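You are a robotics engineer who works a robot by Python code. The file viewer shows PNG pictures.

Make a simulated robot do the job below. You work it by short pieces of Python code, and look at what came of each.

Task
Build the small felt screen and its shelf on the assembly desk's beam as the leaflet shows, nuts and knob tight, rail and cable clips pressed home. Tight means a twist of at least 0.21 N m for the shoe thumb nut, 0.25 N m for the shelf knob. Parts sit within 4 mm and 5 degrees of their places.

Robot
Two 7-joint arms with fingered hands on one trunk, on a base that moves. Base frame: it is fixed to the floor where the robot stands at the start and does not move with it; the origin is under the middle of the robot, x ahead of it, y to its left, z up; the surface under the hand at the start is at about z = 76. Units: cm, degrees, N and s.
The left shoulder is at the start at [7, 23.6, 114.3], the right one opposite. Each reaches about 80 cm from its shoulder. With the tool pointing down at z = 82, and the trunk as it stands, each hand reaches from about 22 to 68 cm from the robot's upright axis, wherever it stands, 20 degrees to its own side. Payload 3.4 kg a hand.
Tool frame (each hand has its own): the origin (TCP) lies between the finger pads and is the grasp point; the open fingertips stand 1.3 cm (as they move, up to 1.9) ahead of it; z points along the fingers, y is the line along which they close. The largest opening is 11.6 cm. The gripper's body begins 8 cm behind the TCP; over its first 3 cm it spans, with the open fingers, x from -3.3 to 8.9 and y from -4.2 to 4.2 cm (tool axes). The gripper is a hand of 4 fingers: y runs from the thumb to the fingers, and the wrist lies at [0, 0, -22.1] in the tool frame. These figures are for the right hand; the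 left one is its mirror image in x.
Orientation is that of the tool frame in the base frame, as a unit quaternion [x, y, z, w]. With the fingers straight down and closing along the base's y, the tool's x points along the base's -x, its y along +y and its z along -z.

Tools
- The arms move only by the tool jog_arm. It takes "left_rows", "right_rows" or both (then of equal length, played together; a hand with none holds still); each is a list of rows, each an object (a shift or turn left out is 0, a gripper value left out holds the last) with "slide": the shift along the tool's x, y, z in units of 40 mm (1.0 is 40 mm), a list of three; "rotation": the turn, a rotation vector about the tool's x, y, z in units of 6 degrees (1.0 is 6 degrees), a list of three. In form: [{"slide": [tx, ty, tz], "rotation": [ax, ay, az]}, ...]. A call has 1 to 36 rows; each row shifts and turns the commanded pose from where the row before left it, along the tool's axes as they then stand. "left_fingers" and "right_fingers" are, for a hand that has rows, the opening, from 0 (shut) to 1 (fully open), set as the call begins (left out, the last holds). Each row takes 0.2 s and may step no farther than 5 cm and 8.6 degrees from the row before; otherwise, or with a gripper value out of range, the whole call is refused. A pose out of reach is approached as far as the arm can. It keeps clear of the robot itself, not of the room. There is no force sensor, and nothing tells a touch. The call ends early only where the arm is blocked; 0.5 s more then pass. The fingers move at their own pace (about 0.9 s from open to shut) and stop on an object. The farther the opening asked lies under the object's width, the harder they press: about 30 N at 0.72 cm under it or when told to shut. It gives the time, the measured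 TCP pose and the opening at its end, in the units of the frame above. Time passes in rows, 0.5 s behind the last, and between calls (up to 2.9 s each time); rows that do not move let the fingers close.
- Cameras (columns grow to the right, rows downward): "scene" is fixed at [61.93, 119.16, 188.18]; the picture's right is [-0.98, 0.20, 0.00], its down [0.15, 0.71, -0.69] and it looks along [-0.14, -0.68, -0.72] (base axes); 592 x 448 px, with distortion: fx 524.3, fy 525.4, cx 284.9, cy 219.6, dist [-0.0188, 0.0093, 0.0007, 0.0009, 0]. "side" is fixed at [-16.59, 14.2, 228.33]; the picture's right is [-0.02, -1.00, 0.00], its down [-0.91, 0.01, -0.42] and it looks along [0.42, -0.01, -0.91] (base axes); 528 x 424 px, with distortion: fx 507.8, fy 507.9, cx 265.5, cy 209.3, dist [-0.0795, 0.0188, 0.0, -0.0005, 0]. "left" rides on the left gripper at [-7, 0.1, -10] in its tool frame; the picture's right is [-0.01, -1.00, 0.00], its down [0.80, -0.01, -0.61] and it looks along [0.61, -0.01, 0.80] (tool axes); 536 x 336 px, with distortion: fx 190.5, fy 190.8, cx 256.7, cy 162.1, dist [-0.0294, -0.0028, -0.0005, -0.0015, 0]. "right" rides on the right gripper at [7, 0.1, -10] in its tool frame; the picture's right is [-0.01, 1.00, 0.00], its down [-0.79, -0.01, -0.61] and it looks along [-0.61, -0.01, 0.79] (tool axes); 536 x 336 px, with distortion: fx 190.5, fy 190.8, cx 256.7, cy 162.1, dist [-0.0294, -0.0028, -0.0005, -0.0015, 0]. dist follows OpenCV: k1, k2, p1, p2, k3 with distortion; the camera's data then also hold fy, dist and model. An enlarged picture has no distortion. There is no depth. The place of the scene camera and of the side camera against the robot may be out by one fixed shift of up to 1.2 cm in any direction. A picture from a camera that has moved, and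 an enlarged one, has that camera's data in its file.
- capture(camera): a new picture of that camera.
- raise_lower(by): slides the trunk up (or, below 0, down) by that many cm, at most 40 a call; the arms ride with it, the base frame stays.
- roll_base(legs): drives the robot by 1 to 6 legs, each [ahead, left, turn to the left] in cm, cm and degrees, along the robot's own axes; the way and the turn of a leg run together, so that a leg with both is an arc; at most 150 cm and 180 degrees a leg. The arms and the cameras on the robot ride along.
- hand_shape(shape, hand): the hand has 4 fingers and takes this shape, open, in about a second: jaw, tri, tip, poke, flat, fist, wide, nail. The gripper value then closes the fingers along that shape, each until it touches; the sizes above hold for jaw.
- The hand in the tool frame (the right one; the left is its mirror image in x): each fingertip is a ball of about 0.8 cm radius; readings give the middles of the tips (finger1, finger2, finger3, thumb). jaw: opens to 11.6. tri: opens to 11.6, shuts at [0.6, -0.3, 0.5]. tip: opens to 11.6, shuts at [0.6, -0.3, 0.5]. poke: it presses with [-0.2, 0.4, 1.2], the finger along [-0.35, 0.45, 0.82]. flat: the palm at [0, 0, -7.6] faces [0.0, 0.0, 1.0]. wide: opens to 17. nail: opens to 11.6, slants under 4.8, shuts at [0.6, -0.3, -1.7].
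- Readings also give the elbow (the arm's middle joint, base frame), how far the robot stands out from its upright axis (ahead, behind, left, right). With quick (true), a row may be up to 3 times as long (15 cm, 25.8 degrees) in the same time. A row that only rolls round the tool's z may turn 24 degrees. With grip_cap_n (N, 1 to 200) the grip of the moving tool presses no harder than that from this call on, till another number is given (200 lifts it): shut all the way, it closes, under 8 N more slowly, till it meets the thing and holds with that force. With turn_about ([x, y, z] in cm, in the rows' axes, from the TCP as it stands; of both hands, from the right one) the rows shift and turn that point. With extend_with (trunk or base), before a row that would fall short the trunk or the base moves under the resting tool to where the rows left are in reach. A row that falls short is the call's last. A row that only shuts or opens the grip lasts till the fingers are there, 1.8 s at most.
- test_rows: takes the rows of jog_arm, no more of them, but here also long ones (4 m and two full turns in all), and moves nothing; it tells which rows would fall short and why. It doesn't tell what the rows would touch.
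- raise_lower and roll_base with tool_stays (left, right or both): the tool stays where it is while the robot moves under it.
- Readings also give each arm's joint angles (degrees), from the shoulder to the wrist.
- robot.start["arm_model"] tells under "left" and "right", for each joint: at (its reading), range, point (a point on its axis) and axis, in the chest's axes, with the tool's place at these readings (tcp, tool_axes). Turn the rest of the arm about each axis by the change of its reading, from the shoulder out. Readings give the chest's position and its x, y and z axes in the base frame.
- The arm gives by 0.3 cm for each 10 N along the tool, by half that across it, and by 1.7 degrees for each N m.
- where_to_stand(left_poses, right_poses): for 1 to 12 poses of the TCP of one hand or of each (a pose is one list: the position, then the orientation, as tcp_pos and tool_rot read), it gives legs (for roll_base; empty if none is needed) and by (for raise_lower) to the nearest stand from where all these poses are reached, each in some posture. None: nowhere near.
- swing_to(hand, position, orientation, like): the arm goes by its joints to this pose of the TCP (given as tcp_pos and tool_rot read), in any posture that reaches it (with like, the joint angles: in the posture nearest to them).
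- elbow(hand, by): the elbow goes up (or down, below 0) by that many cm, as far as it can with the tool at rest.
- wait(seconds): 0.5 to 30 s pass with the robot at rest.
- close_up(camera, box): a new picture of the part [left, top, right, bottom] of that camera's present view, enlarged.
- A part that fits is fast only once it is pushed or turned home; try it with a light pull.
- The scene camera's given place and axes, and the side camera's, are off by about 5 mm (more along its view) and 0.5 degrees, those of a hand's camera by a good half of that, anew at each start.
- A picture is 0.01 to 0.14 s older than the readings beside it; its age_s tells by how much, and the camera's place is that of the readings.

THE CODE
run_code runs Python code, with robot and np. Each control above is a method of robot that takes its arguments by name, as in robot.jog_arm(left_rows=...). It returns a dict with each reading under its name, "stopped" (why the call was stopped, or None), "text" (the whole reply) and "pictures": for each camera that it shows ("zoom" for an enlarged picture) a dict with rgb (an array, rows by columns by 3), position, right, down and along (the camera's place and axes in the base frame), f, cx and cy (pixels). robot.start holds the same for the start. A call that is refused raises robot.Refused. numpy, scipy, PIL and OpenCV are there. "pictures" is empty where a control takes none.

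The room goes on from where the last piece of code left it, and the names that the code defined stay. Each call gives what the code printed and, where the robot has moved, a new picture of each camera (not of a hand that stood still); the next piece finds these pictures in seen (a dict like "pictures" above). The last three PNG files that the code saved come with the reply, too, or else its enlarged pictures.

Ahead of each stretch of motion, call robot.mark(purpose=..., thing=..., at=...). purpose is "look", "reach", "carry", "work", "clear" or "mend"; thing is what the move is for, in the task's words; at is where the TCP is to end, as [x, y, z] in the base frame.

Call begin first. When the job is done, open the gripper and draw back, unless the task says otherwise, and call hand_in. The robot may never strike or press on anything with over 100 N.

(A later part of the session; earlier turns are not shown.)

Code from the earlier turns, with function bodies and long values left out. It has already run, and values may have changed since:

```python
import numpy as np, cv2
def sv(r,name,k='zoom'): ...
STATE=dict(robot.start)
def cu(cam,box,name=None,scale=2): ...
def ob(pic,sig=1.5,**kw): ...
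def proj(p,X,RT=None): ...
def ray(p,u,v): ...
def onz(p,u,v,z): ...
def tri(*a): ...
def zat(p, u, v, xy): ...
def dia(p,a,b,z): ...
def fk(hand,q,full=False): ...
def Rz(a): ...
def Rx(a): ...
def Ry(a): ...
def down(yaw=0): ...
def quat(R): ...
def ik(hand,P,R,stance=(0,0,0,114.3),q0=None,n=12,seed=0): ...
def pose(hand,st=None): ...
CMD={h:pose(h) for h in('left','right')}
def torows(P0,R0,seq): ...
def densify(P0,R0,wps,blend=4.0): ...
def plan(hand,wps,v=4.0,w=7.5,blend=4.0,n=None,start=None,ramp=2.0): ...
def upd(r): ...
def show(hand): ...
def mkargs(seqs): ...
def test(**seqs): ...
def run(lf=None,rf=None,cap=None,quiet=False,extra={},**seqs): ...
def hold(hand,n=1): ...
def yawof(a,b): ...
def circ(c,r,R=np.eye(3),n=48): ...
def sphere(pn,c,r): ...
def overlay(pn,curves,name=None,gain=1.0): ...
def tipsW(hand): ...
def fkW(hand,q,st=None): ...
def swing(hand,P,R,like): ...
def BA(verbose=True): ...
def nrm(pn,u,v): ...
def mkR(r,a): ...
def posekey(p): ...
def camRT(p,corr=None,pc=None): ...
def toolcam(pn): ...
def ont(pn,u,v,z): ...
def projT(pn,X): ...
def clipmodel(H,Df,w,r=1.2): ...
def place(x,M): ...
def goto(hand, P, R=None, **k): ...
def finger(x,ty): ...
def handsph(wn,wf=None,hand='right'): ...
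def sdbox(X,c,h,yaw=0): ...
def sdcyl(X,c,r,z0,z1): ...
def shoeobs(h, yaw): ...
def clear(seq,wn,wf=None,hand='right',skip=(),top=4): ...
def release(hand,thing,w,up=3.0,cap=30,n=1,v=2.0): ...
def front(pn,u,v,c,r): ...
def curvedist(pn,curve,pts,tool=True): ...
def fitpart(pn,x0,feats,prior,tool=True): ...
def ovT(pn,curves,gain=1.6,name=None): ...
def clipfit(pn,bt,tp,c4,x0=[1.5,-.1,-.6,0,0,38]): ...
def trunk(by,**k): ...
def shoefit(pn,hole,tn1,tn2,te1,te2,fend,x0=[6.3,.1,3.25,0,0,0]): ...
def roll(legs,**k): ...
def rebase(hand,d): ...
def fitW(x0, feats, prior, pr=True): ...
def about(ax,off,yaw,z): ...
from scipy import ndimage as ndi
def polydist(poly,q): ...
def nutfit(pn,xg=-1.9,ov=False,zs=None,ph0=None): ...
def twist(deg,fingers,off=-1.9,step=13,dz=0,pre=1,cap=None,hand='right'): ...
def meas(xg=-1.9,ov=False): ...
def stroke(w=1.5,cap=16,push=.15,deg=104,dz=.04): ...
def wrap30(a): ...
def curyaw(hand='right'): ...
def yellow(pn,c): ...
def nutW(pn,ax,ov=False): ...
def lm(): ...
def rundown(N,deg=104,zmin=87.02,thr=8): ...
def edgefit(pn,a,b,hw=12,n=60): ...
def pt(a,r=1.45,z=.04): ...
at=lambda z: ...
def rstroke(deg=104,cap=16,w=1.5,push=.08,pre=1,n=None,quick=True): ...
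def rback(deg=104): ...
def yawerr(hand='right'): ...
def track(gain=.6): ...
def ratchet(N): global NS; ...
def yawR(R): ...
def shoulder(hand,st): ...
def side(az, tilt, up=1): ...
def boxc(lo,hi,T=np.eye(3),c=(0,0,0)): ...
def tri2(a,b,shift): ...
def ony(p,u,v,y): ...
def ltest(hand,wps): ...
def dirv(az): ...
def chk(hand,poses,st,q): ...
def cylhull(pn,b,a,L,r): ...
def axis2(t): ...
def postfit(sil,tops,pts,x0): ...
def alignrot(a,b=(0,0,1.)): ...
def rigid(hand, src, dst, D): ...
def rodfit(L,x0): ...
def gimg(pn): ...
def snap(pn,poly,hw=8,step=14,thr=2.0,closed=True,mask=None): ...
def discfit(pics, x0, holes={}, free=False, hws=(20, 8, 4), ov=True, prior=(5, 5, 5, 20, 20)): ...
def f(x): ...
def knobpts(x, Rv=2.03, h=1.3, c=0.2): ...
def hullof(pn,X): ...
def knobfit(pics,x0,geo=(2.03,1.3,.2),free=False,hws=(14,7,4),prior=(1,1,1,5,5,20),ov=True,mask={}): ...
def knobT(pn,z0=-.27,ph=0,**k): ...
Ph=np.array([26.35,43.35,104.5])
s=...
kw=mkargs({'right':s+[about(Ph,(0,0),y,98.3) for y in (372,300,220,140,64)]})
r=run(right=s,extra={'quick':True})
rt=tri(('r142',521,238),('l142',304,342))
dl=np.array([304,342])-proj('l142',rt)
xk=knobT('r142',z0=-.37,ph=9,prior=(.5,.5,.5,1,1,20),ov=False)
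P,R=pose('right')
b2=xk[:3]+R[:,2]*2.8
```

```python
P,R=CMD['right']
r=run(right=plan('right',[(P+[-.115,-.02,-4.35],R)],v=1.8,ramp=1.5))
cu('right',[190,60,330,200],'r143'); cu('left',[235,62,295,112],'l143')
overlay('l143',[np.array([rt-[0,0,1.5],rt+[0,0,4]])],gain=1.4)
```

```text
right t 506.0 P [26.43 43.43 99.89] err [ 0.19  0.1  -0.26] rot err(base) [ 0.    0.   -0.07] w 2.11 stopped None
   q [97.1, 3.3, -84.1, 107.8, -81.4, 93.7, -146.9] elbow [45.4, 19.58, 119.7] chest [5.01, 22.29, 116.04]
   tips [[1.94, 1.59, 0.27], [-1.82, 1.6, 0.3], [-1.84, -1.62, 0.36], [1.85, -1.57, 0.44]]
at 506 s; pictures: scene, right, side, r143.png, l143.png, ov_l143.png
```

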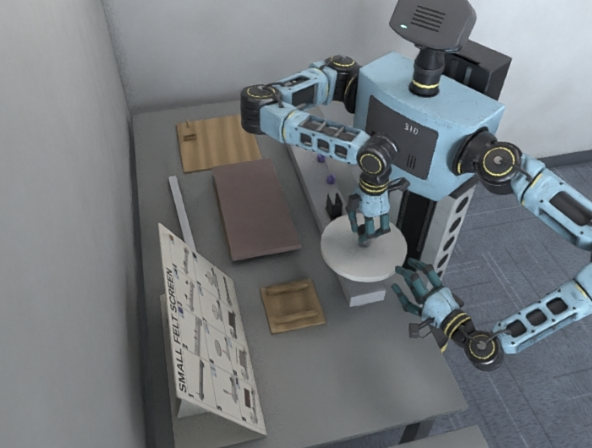

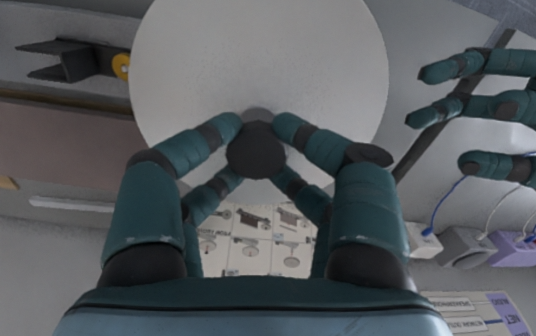

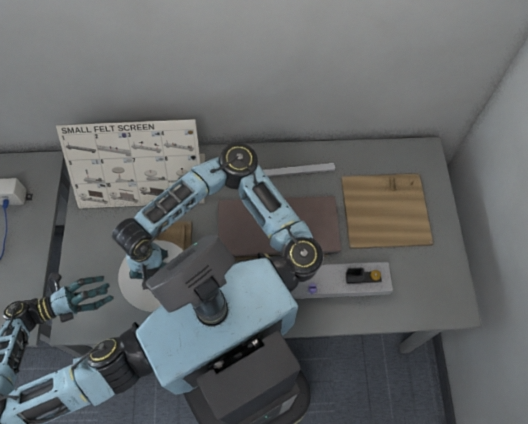

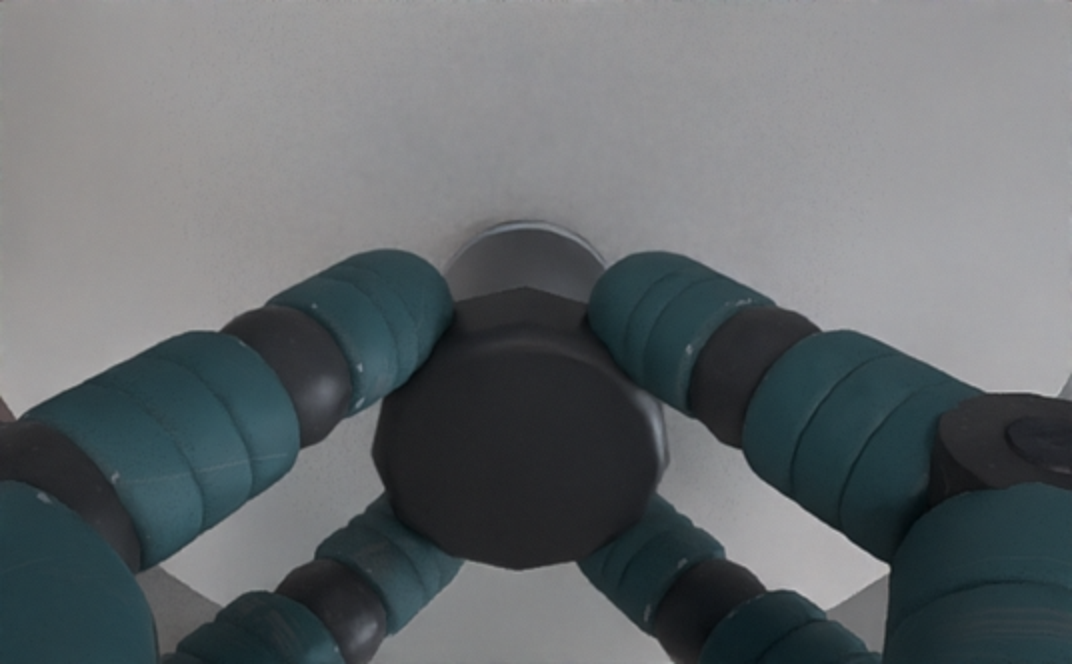

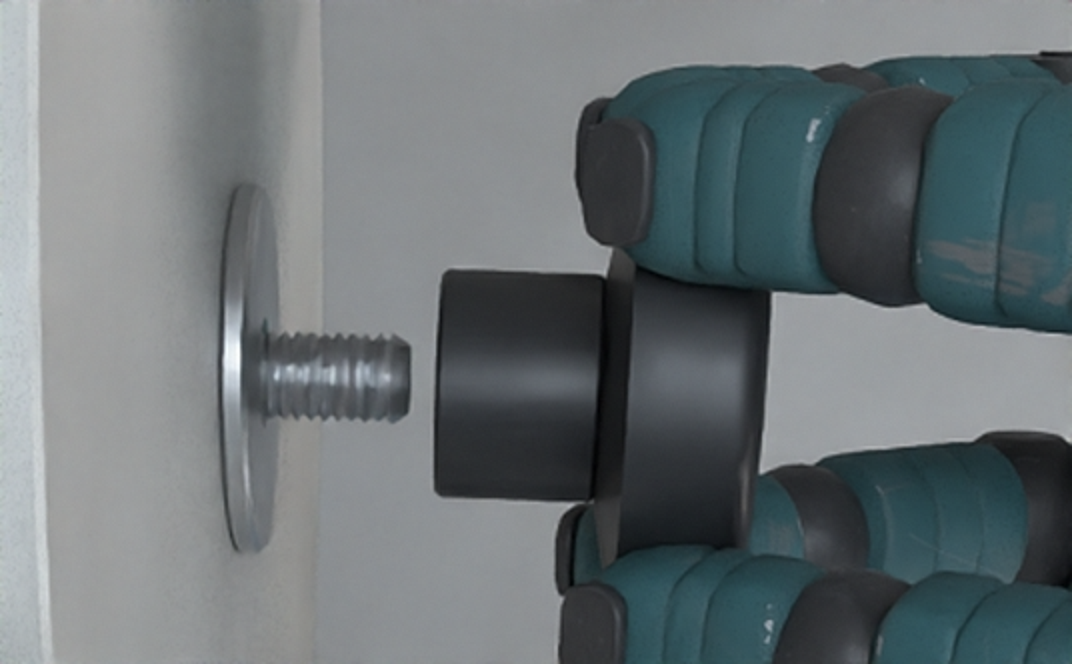

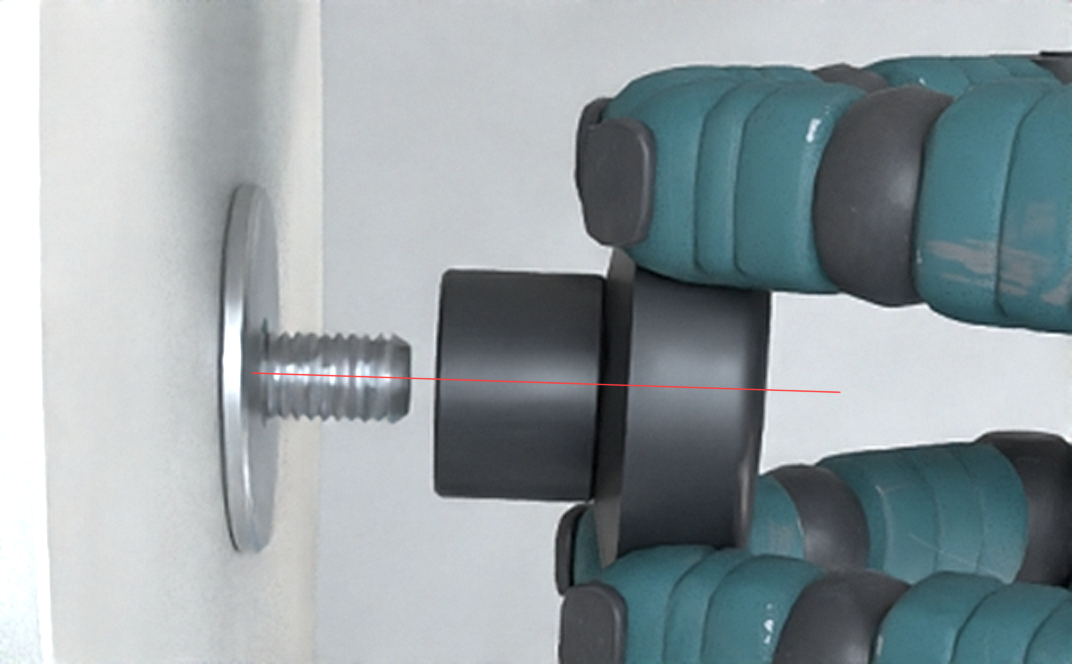

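```python
KN=[143]
def kgap(show_=False):
    KN[0]+=1; n='l%d'%KN[0]; cu('left',[235,62,295,112],n); g=gimg(n).mean(2)
    e=[]
    for v in (290,305,460,475):
        row=g[v-3:v+4,240:470].mean(0); d=np.gradient(ndi.gaussian_filter1d(row,1.5)); i=d.argmin(); e.append(240+i)
    o,dv=ray(n,np.median(e),382); k=((rt[:2]-o[:2])@dv[:2])/(dv[:2]@dv[:2]); z=(o+dv*(k-.5))[2]
    P,R=pose('right'); print(n,e,'bottom z %.3f'%z,'err',P-CMD['right'][0],'yawerr %.2f'%yawerr(),'w',STATE['right_width']); return z
z0=kgap()
robot.mark(purpose='work',thing='shelf knob',at=[26.4,43.5,98.2])
P,R=CMD['right']
r=run(right=[(P-[0,0,d],R) for d in (.25,.5,.75,1.0)])
z1=kgap()
```

```text
l144 [np.int64(440), np.int64(439), np.int64(433), np.int64(433)] bottom z 97.457 err [ 0.19  0.1  -0.26] yawerr -0.07 w 2.11
right t 507.5 P [26.34 43.47 98.94] err [ 0.1   0.14 -0.21] rot err(base) [ 0.    0.   -0.07] w 2.11 stopped None
   q [96.3, 3.4, -85.3, 108.2, -82.6, 92.7, -146.7] elbow [45.73, 19.72, 119.15] chest [5.03, 22.33, 116.04]
   tips [[1.94, 1.59, 0.27], [-1.82, 1.6, 0.3], [-1.84, -1.62, 0.36], [1.85, -1.57, 0.44]]
l145 [np.int64(325), np.int64(324), np.int64(320), np.int64(321)] bottom z 96.402 err [ 0.1   0.14 -0.21] yawerr -0.07 w 2.11
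at 508 s; pictures: scene, right, side, l144.png, l145.png
```

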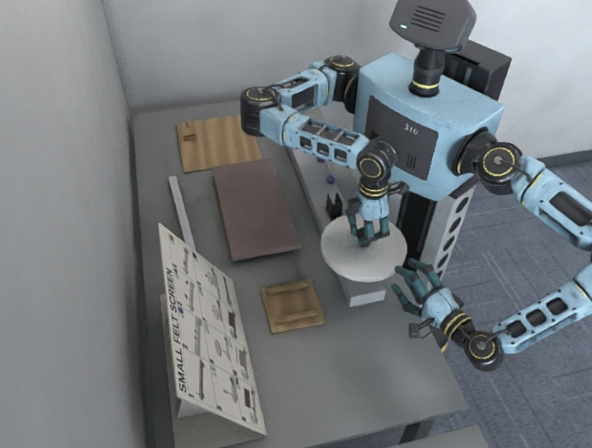

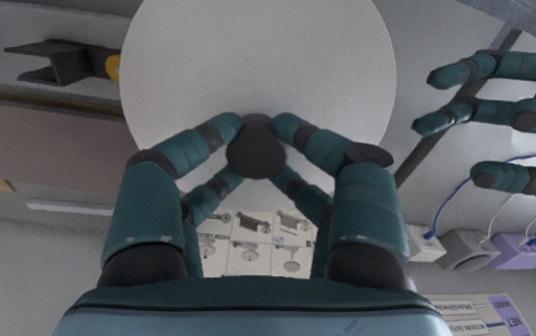

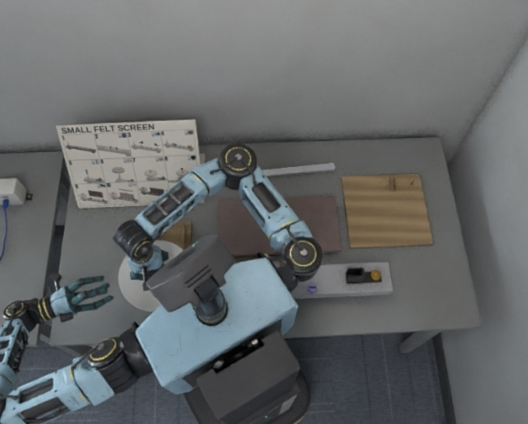

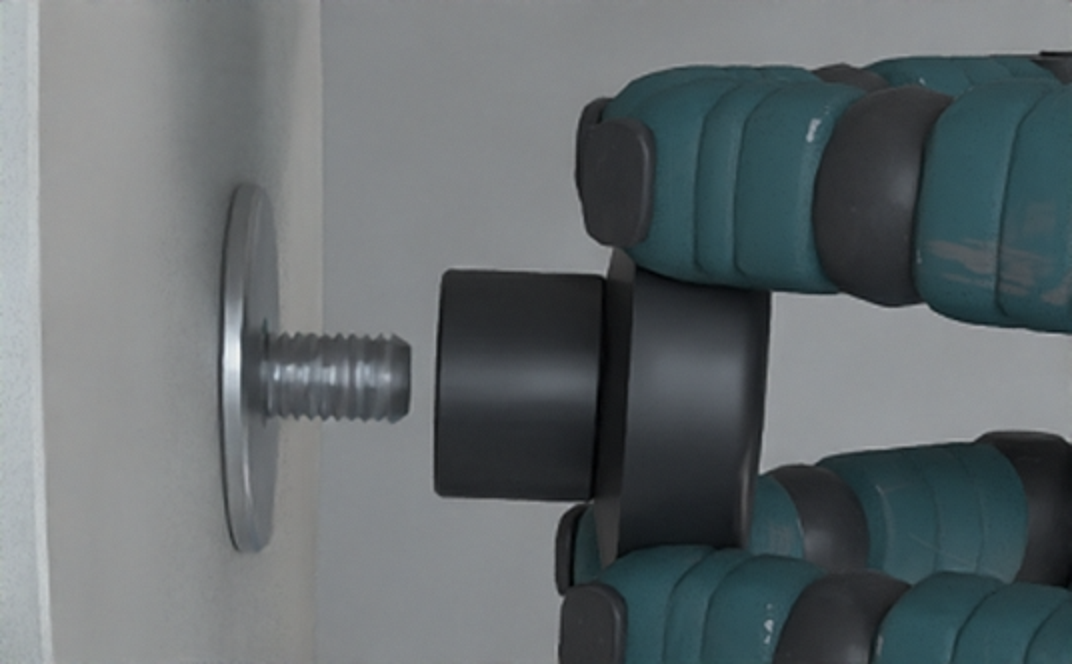

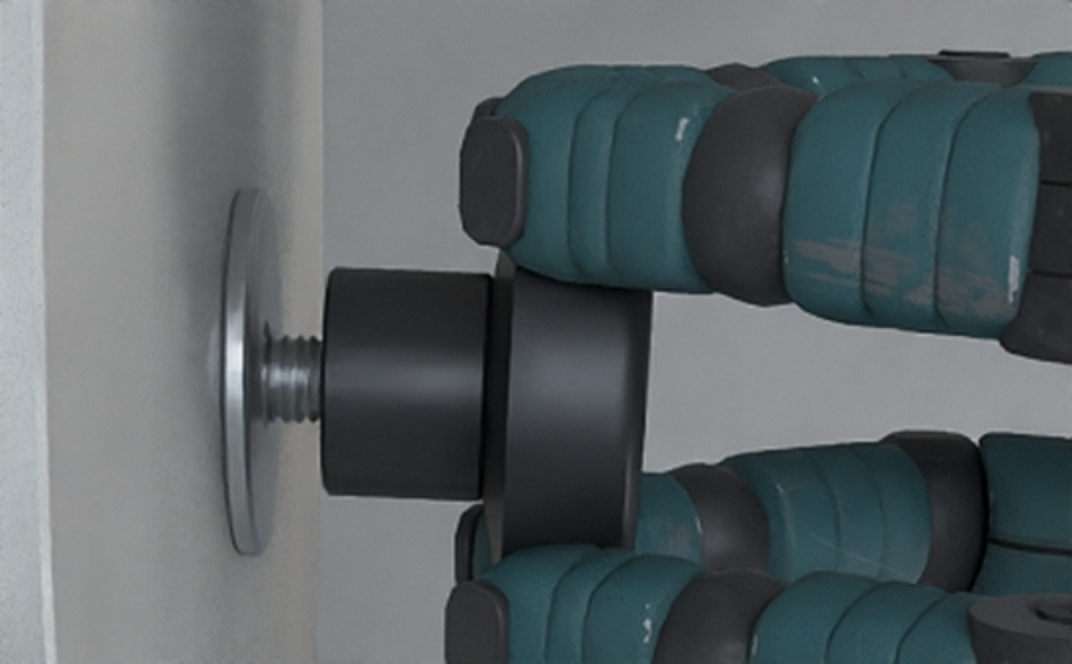

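```python
P,R=CMD['right']
r=run(right=[(P-[0,0,d],R) for d in (.15,.28)])
z2=kgap(); print(z1-z2)
```

```text
right t 508.6 P [26.42 43.52 98.88] err [0.18 0.19 0.01] rot err(base) [ 0.11  0.01 -0.18] w 2.07 stopped None
   q [96.2, 3.3, -85.5, 108.1, -82.8, 92.6, -146.7] elbow [45.73, 19.72, 119.15] chest [5.05, 22.32, 116.04]
   tips [[1.94, 1.59, 0.27], [-1.84, 1.48, 0.29], [-1.9, -1.44, 0.37], [1.85, -1.57, 0.44]]
l146 [np.int64(312), np.int64(311), np.int64(310), np.int64(311)] bottom z 96.301 err [0.18 0.19 0.01] yawerr -0.18 w 2.07
0.10132972438381671
at 509 s; pictures: scene, side, l146.png
```

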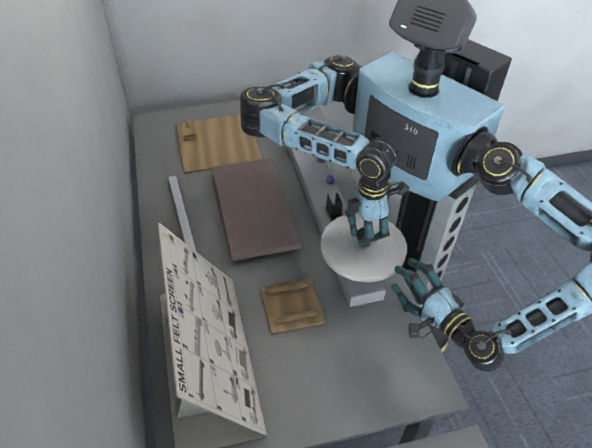

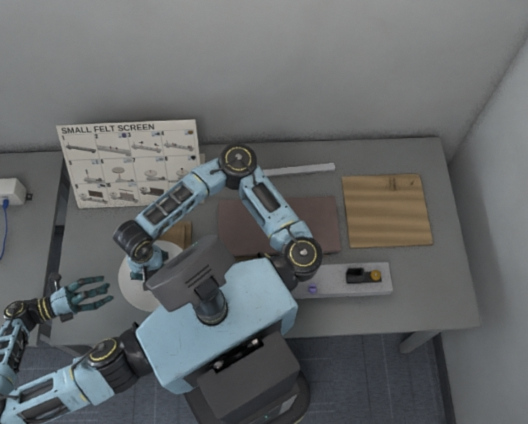

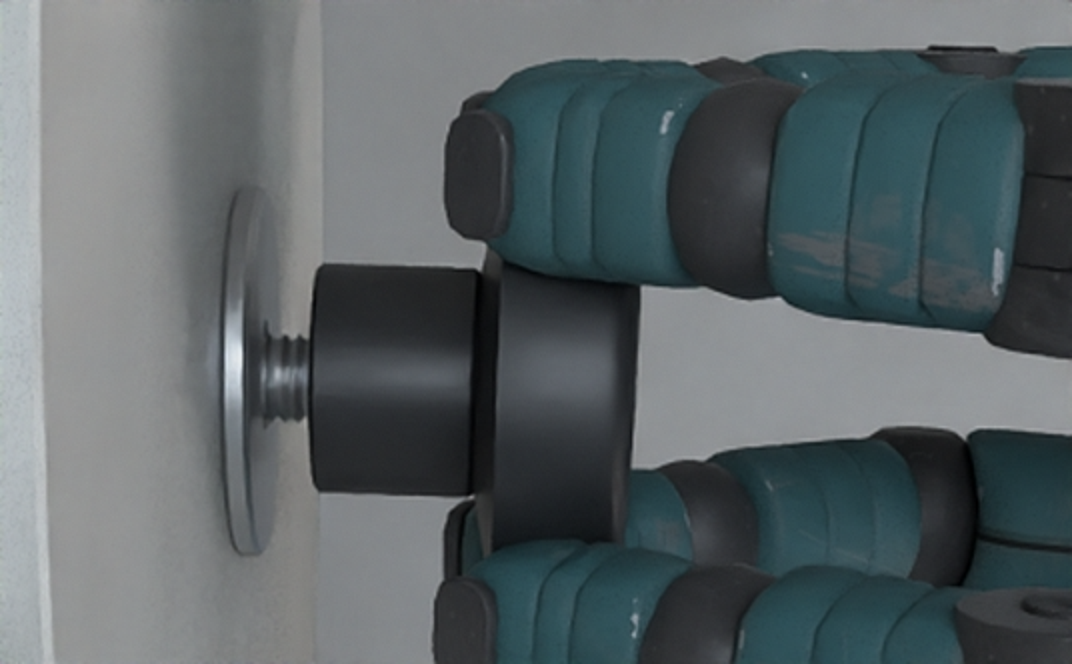

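```python
def spin(steps,pre=[],fingers=None,cap=None,hand='right'):
    # pre: list of slides (cm, tool axes); steps: degrees about the tool's z
    rows=[{'slide':[float(v)/4 for v in p]} for p in pre]+[{'rotation':[0,0,float(a)/6]} for a in steps]
    kw={hand+'_rows':rows}
    if fingers is not None: kw[hand+'_fingers']=fingers/11.6
    if cap: kw['grip_cap_n']=cap
    r=upd(robot.jog_arm(**kw)); P,R=CMD[hand]; CMD[hand]=(P+R@np.sum(np.array(pre).reshape(-1,3),0),R@Rz(sum(steps)))
    if r['stopped']: print(r['text']); CMD[hand]=pose(hand)
    return r
ST=[12]+[23.9]*11+[16.1,9]; print(sum(ST))
r=spin(ST); show('right'); z3=kgap(); print('advance',z2-z3)
cu('right',[190,80,330,220],'r147'); xk=knobT('r147',z0=-.4,ph=9,prior=(.5,.5,.5,1,1,20),ov=False)
```

```text
300.0
right t 512.1 P [26.47 43.62 98.68] err [ 0.23  0.29 -0.19] rot err(base) [-0.12 -0.23 -0.23] w 2.08 stopped None
   q [118.1, 1.8, -101.1, 108.0, -65.5, 73.1, 147.9] elbow [43.16, 19.11, 128.65] chest [5.04, 22.42, 116.36]
   tips [[1.94, 1.59, 0.27], [-1.84, 1.48, 0.29], [-1.9, -1.44, 0.37], [1.85, -1.57, 0.44]]
l147 [np.int64(301), np.int64(299), np.int64(249), np.int64(300)] bottom z 96.176 err [ 0.23  0.29 -0.19] yawerr -0.23 w 2.08
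advance 0.12431225909047328
knob [26.51 43.62 99.03 -1.16 -0.79  9.19  2.    1.24  0.18] {'r147': (55, 0.43)}
   in tool [-0.01 -0.04 -0.35] axis [1.2 0.6] phase 27.4
at 512 s; pictures: scene, right, side, l147.png, r147.png
```

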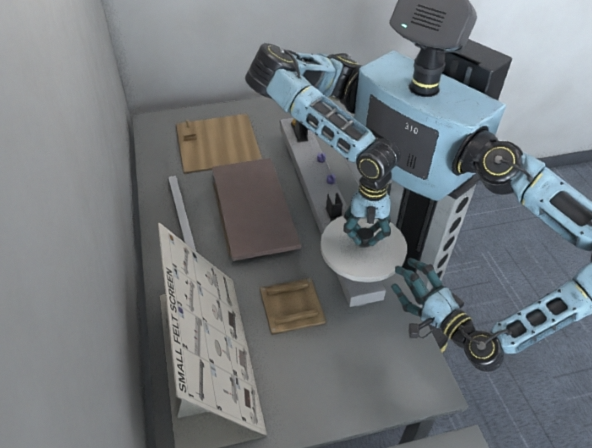

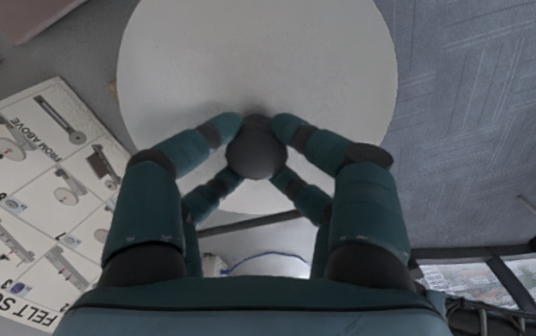

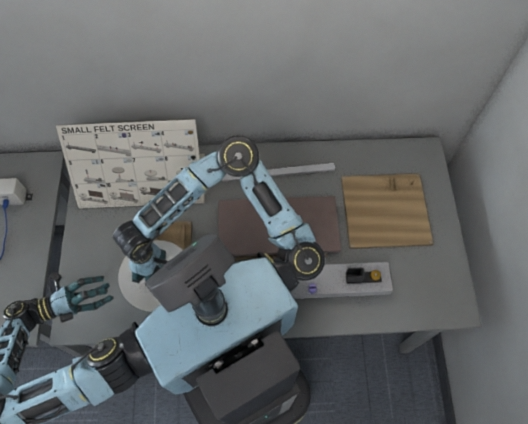

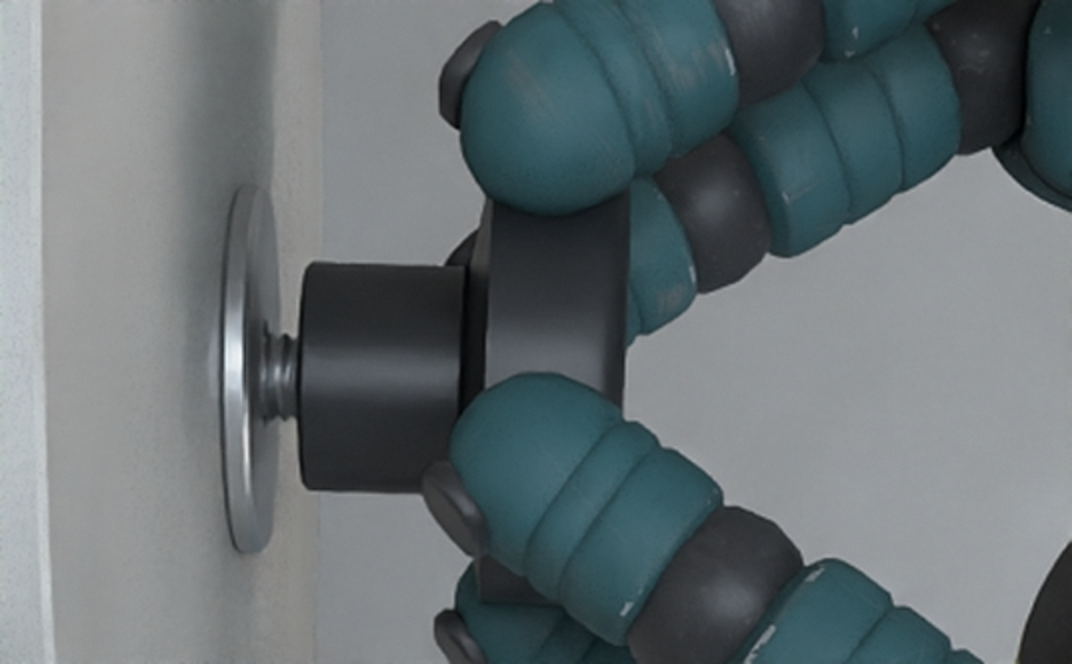

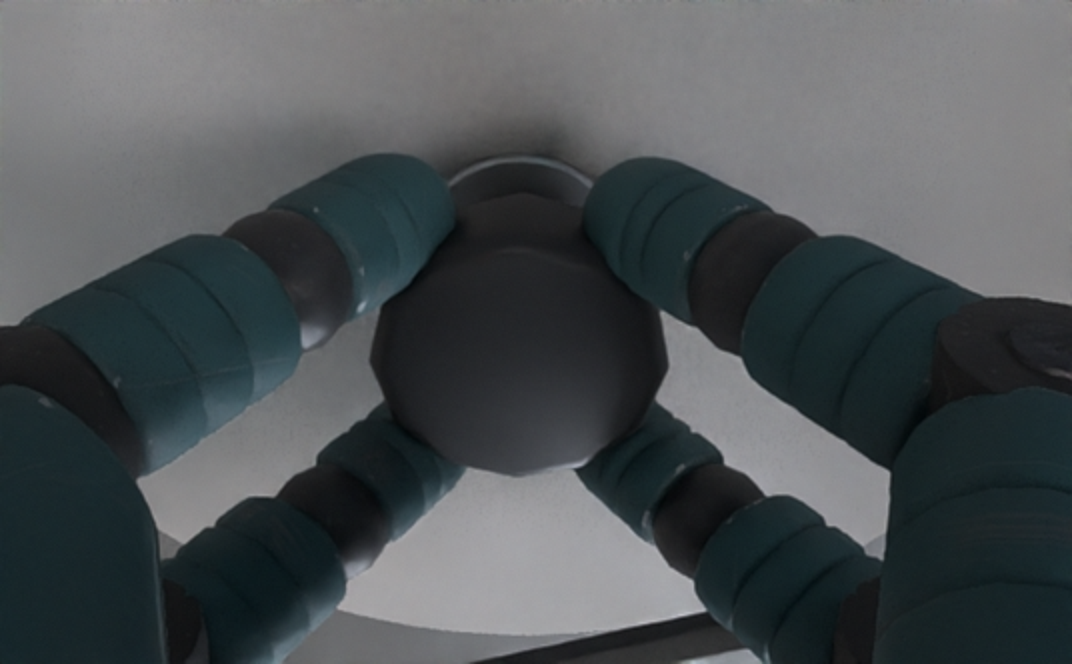

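```python
def kback(steps,dz=.05,dxy=(0,0)):
    return spin([-a for a in steps],pre=[(dxy[0],dxy[1],dz)],fingers=3.7)
def kturn(steps,cap=14,w=1.1):
    return spin(steps,pre=[(0,0,0),(0,0,.05)],fingers=w,cap=cap)
def kmeas():
    z=kgap(); n='r%d'%KN[0]; cu('right',[190,80,330,220],n); P,R=pose('right')
    best=None
    x=knobT(n,z0=-.37,ph=(yawR(R)+27.4)%30,prior=(.5,.5,.5,.5,.5,20),ov=False); return z,R.T@(x[:3]-P),(x[5]-yawR(R))%30
z=z3
for i in range(2):
    r=kback(ST,dz=0 if i==0 else .055); z_,t,ph=kmeas()
    if r['stopped'] or np.abs(t[:2]).max()>.25: break
    r=kturn(ST); z_,t,ph2=kmeas(); print('advance %.3f slip %.1f'%(z-z_,wrap30(ph2-ph)),STATE['right_joint angles']); z=z_
    if r['stopped'] or yawerr()>.5: break
```

```text
l148 [np.int64(299), np.int64(298), np.int64(248), np.int64(299)] bottom z 96.191 err [ 0.25  0.14 -0.18] yawerr -0.07 w 3.65
knob [26.5  43.56 99.12 -0.54 -0.07 10.04  2.    1.24  0.18] {'r148': (81, 0.31)}
   in tool [-0.03  0.09 -0.43] axis [0.5 0.3] phase 28.1
l149 [np.int64(289), np.int64(288), np.int64(249), np.int64(289)] bottom z 96.087 err [ 0.05  0.16 -0.3 ] yawerr -0.23 w 2.19
knob [26.32 43.52 99.   -1.03 -0.17 10.76  2.    1.24  0.18] {'r149': (57, 0.5)}
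   in tool [-0.03 -0.02 -0.48] axis [0.6 1. ] phase 29.0
advance 0.090 slip 0.9 [118.0, 2.1, -101.0, 108.2, -65.5, 73.0, 147.9]
l150 [np.int64(288), np.int64(287), np.int64(248), np.int64(249)] bottom z 95.910 err [ 0.08  0.13 -0.2 ] yawerr -0.18 w 3.67
knob [26.33 43.49 99.01 -0.72 -0.01 11.05  2.    1.24  0.18] {'r150': (81, 0.36)}
   in tool [-0.01  0.02 -0.45] axis [ 0.7 -0.1] phase 29.2
l151 [np.int64(277), np.int64(242), np.int64(248), np.int64(249)] bottom z 95.718 err [ 0.17  0.08 -0.33] yawerr 0.02 w 2.2
knob [26.46 43.49 98.89 -0.22 -0.39 11.7   2.    1.24  0.18] {'r151': (57, 0.4)}
   in tool [-0.09 -0.02 -0.5 ] axis [ 0.5 -0. ] phase 29.7
advance 0.369 slip 0.5 [116.4, 2.2, -100.2, 108.4, -67.2, 74.1, 148.6]
at 529 s; pictures: scene, right, side, r150.png, l151.png, r151.png
```

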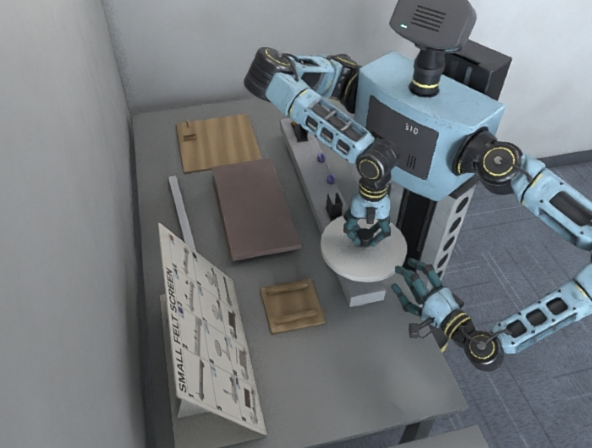

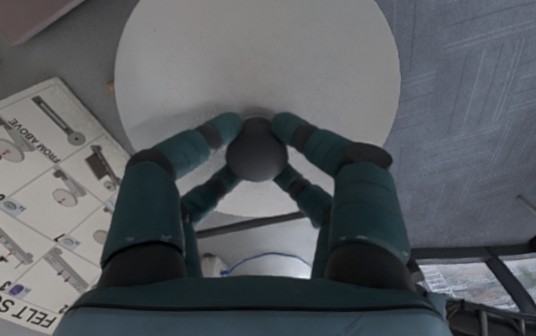

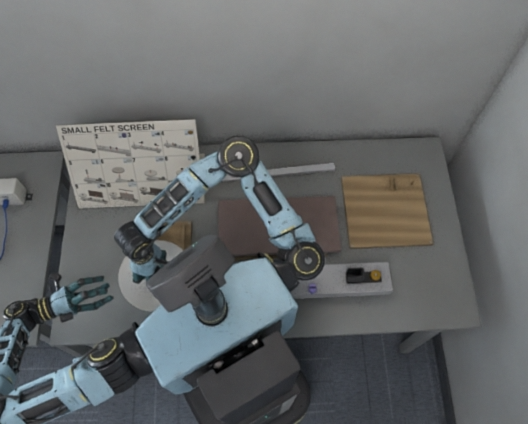

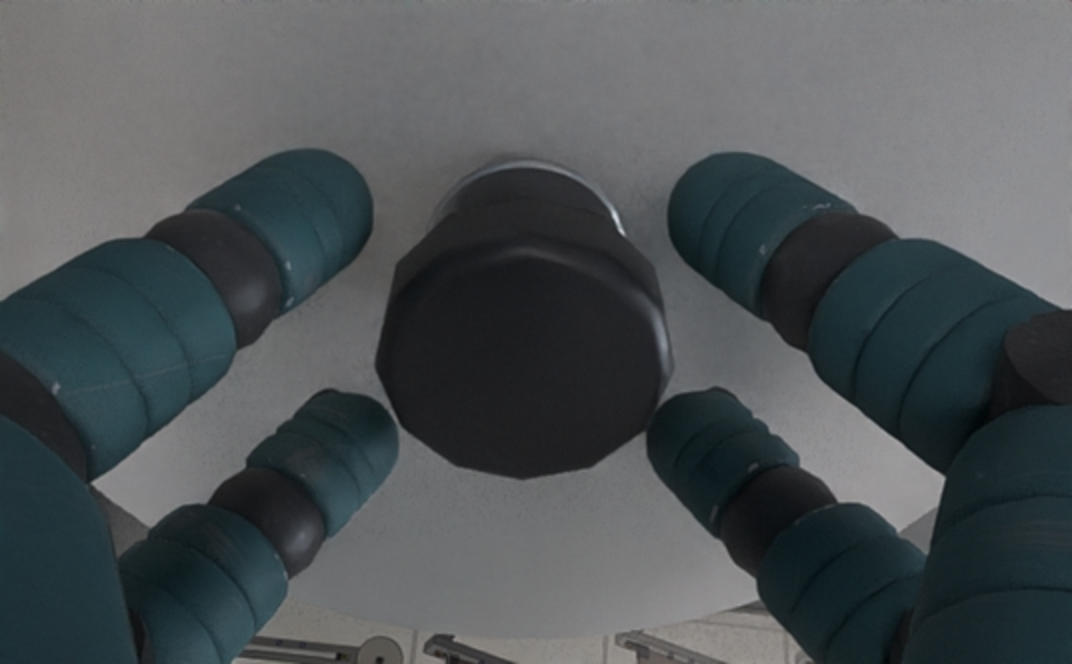

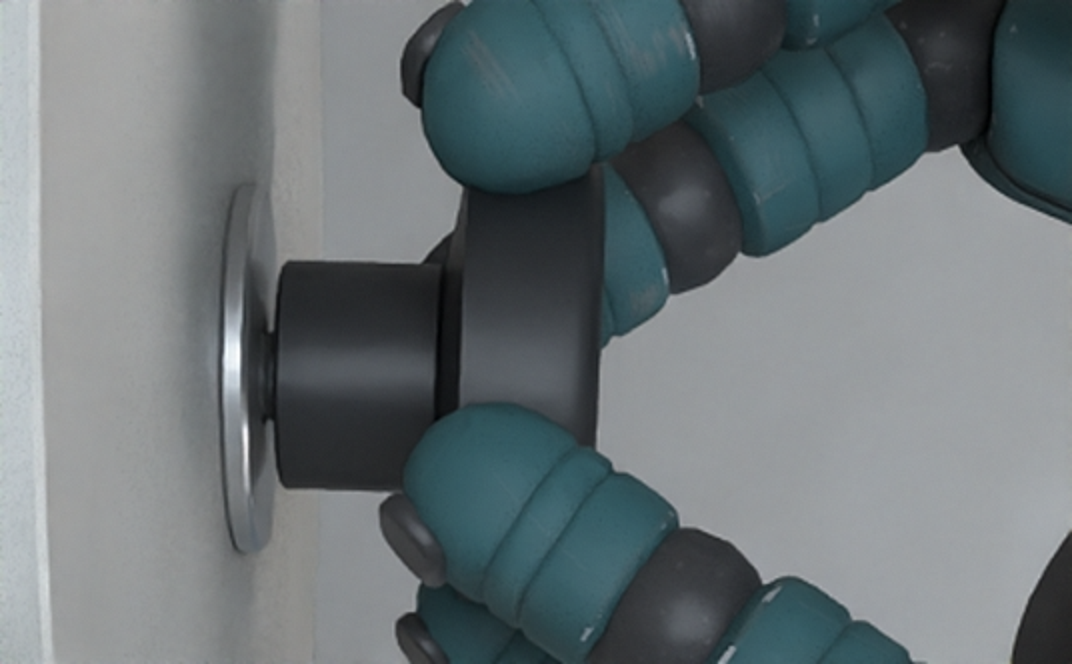

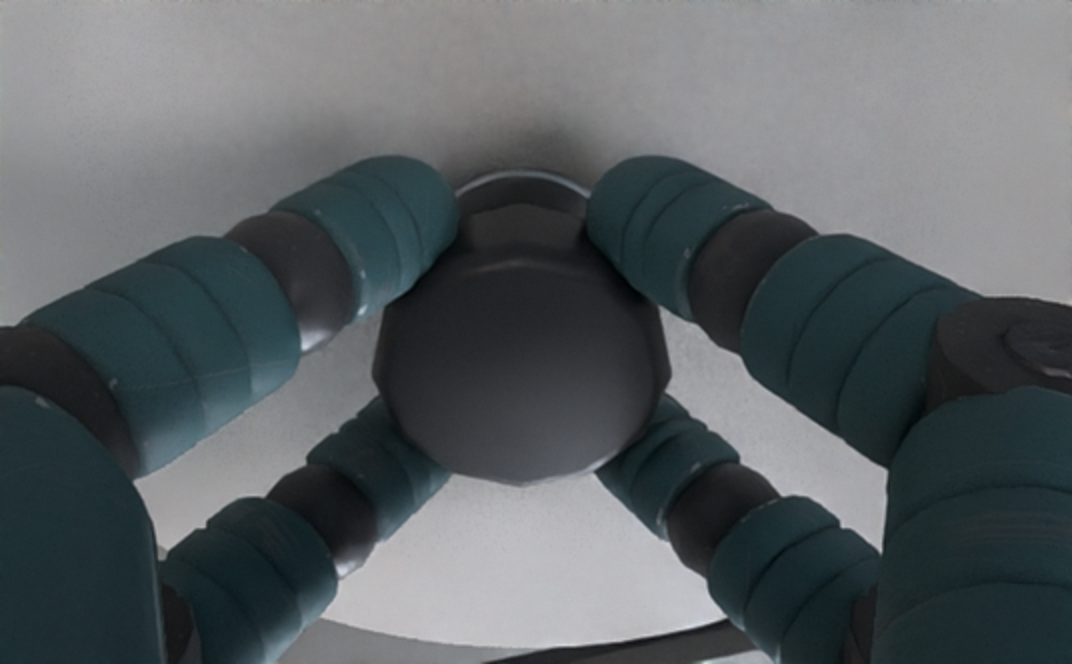

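```python
r=kback(ST,dz=-.05); z_,t,ph=kmeas()
r=kturn(ST); z_,t,ph2=kmeas(); print('slip %.1f'%wrap30(ph2-ph),STATE['right_joint angles'])
cu('left',[236,70,266,104],'l153b')
```

```text
l152 [np.int64(276), np.int64(242), np.int64(248), np.int64(249)] bottom z 95.730 err [ 0.16  0.1  -0.19] yawerr -0.07 w 3.64
knob [26.41 43.5  98.88 -0.61  0.03 11.87  2.    1.24  0.18] {'r152': (78, 0.3)}
   in tool [-0.03  0.07 -0.3 ] axis [ 0.6 -0.1] phase 29.9
l153 [np.int64(243), np.int64(242), np.int64(248), np.int64(249)] bottom z 95.701 err [ 0.13  0.21 -0.28] yawerr -0.14 w 2.08
knob [26.41 43.59 98.78 -0.31 -0.56 11.83  2.    1.24  0.18] {'r153': (58, 0.55)}
   in tool [-0.06 -0.03 -0.35] axis [ 0.7 -0.1] phase 30.0
slip 0.0 [115.9, 2.3, -99.7, 108.2, -67.5, 74.8, 148.8]
at 538 s; pictures: scene, side, l153.png, r153.png, l153b.png
```

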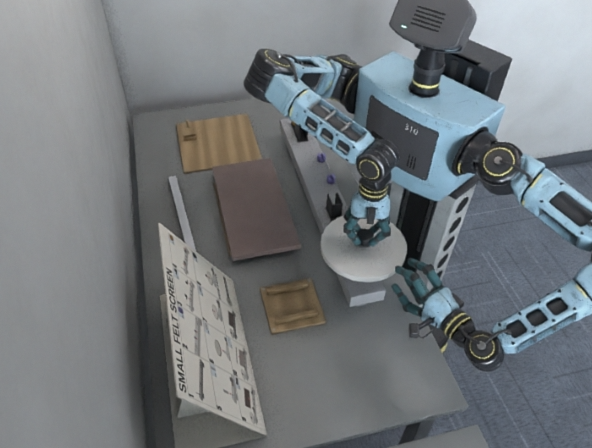

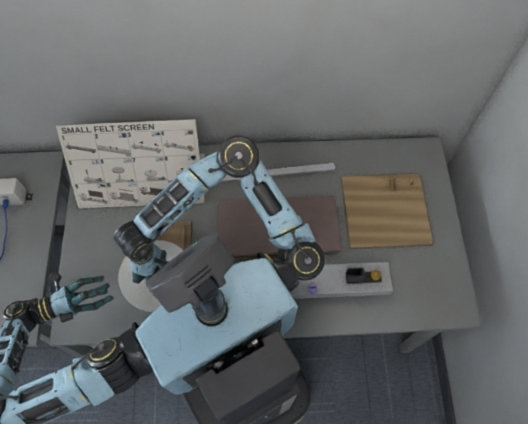

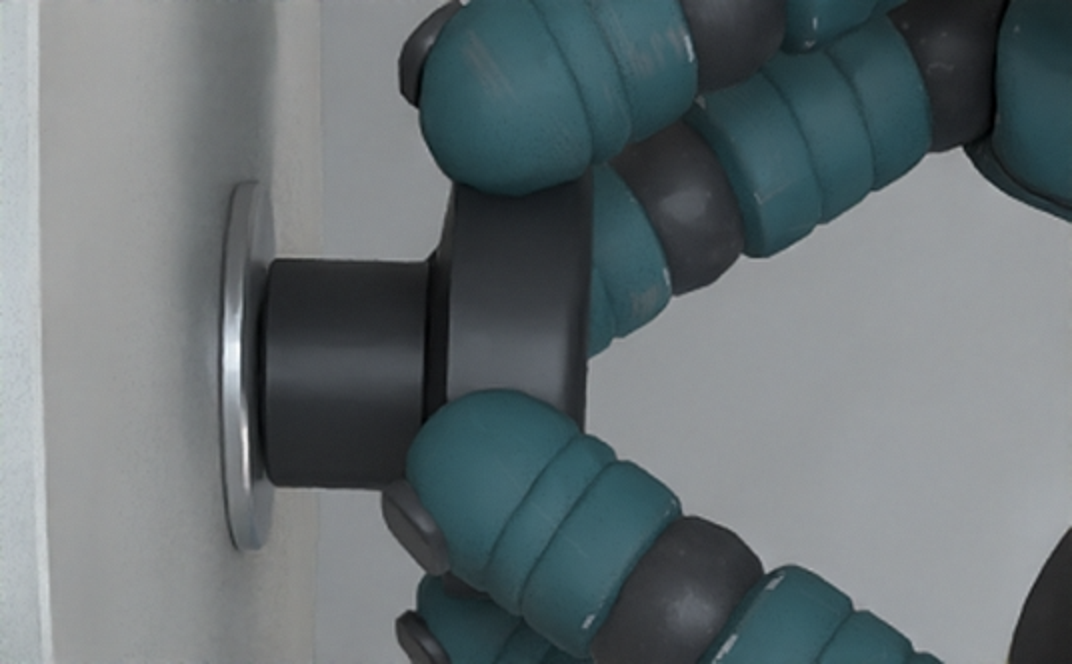

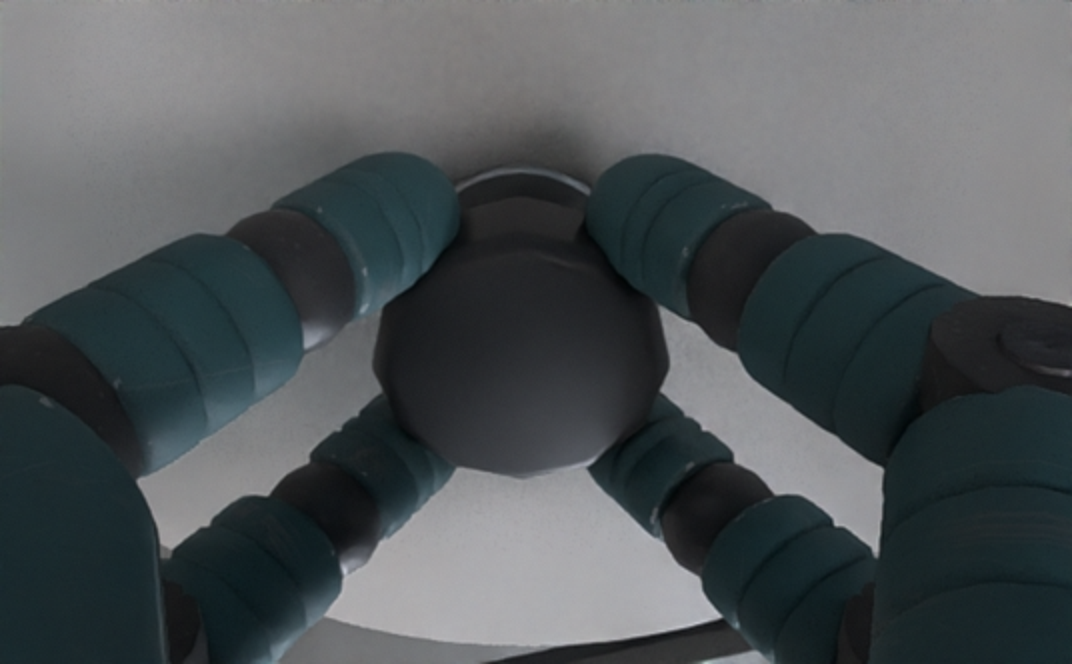

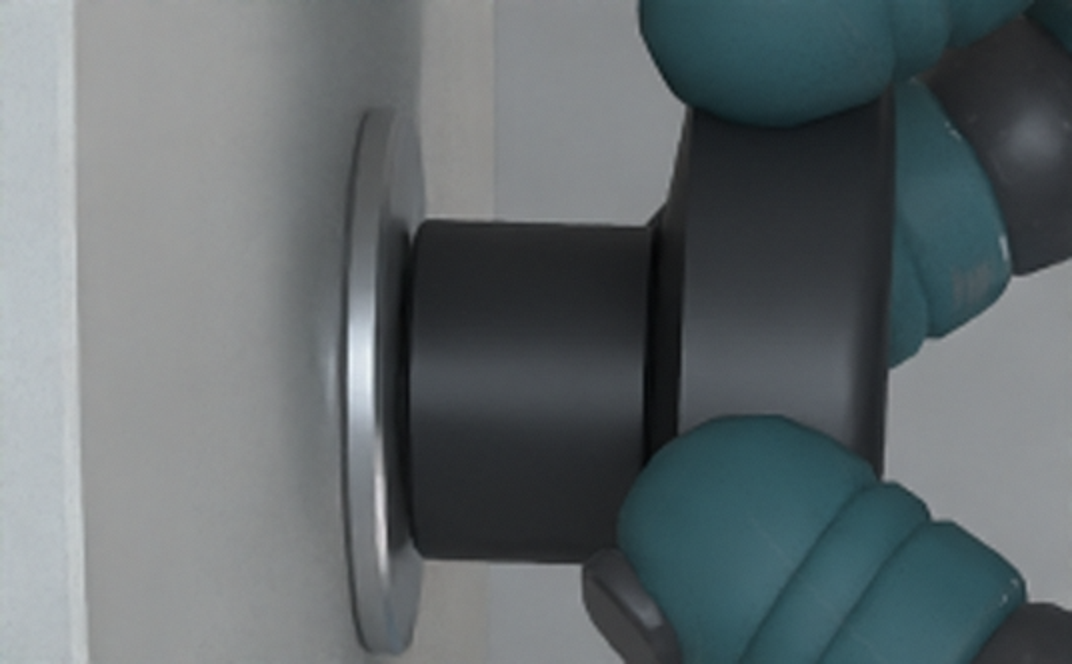

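```python
r=kback(ST,dz=.03); z_,t,ph=kmeas()
S2=[12]+[23.5]*7+[15,8.5]; print(sum(S2))
r=kturn(S2,cap=18); z_,t,ph2=kmeas(); print('slip %.1f'%wrap30(ph2-ph),STATE['right_joint angles'])
cu('left',[236,70,266,104],'l155b')
```

```text
l154 [np.int64(242), np.int64(242), np.int64(248), np.int64(248)] bottom z 95.710 err [ 0.11  0.17 -0.23] yawerr -0.18 w 3.92
knob [26.41 43.52 98.81 -0.6  -0.06 12.32  2.    1.24  0.18] {'r154': (78, 0.32)}
   in tool [-0.06  0.01 -0.35] axis [0.6 0.1] phase 0.5
200.0
l155 [np.int64(242), np.int64(242), np.int64(247), np.int64(248)] bottom z 95.692 err [ 0.25  0.07 -0.28] yawerr -0.26 w 2.23
knob [26.44 43.45 98.76  0.86  0.1  22.93  2.    1.24  0.18] {'r155': (46, 0.38)}
   in tool [-0.06 -0.05 -0.4 ] axis [ 0.7 -0.1] phase 1.2
slip 0.7 [105.2, 3.5, -92.6, 108.2, -76.0, 83.7, 51.7]
at 546 s; pictures: scene, right, side, l155.png, r155.png, l155b.png
```

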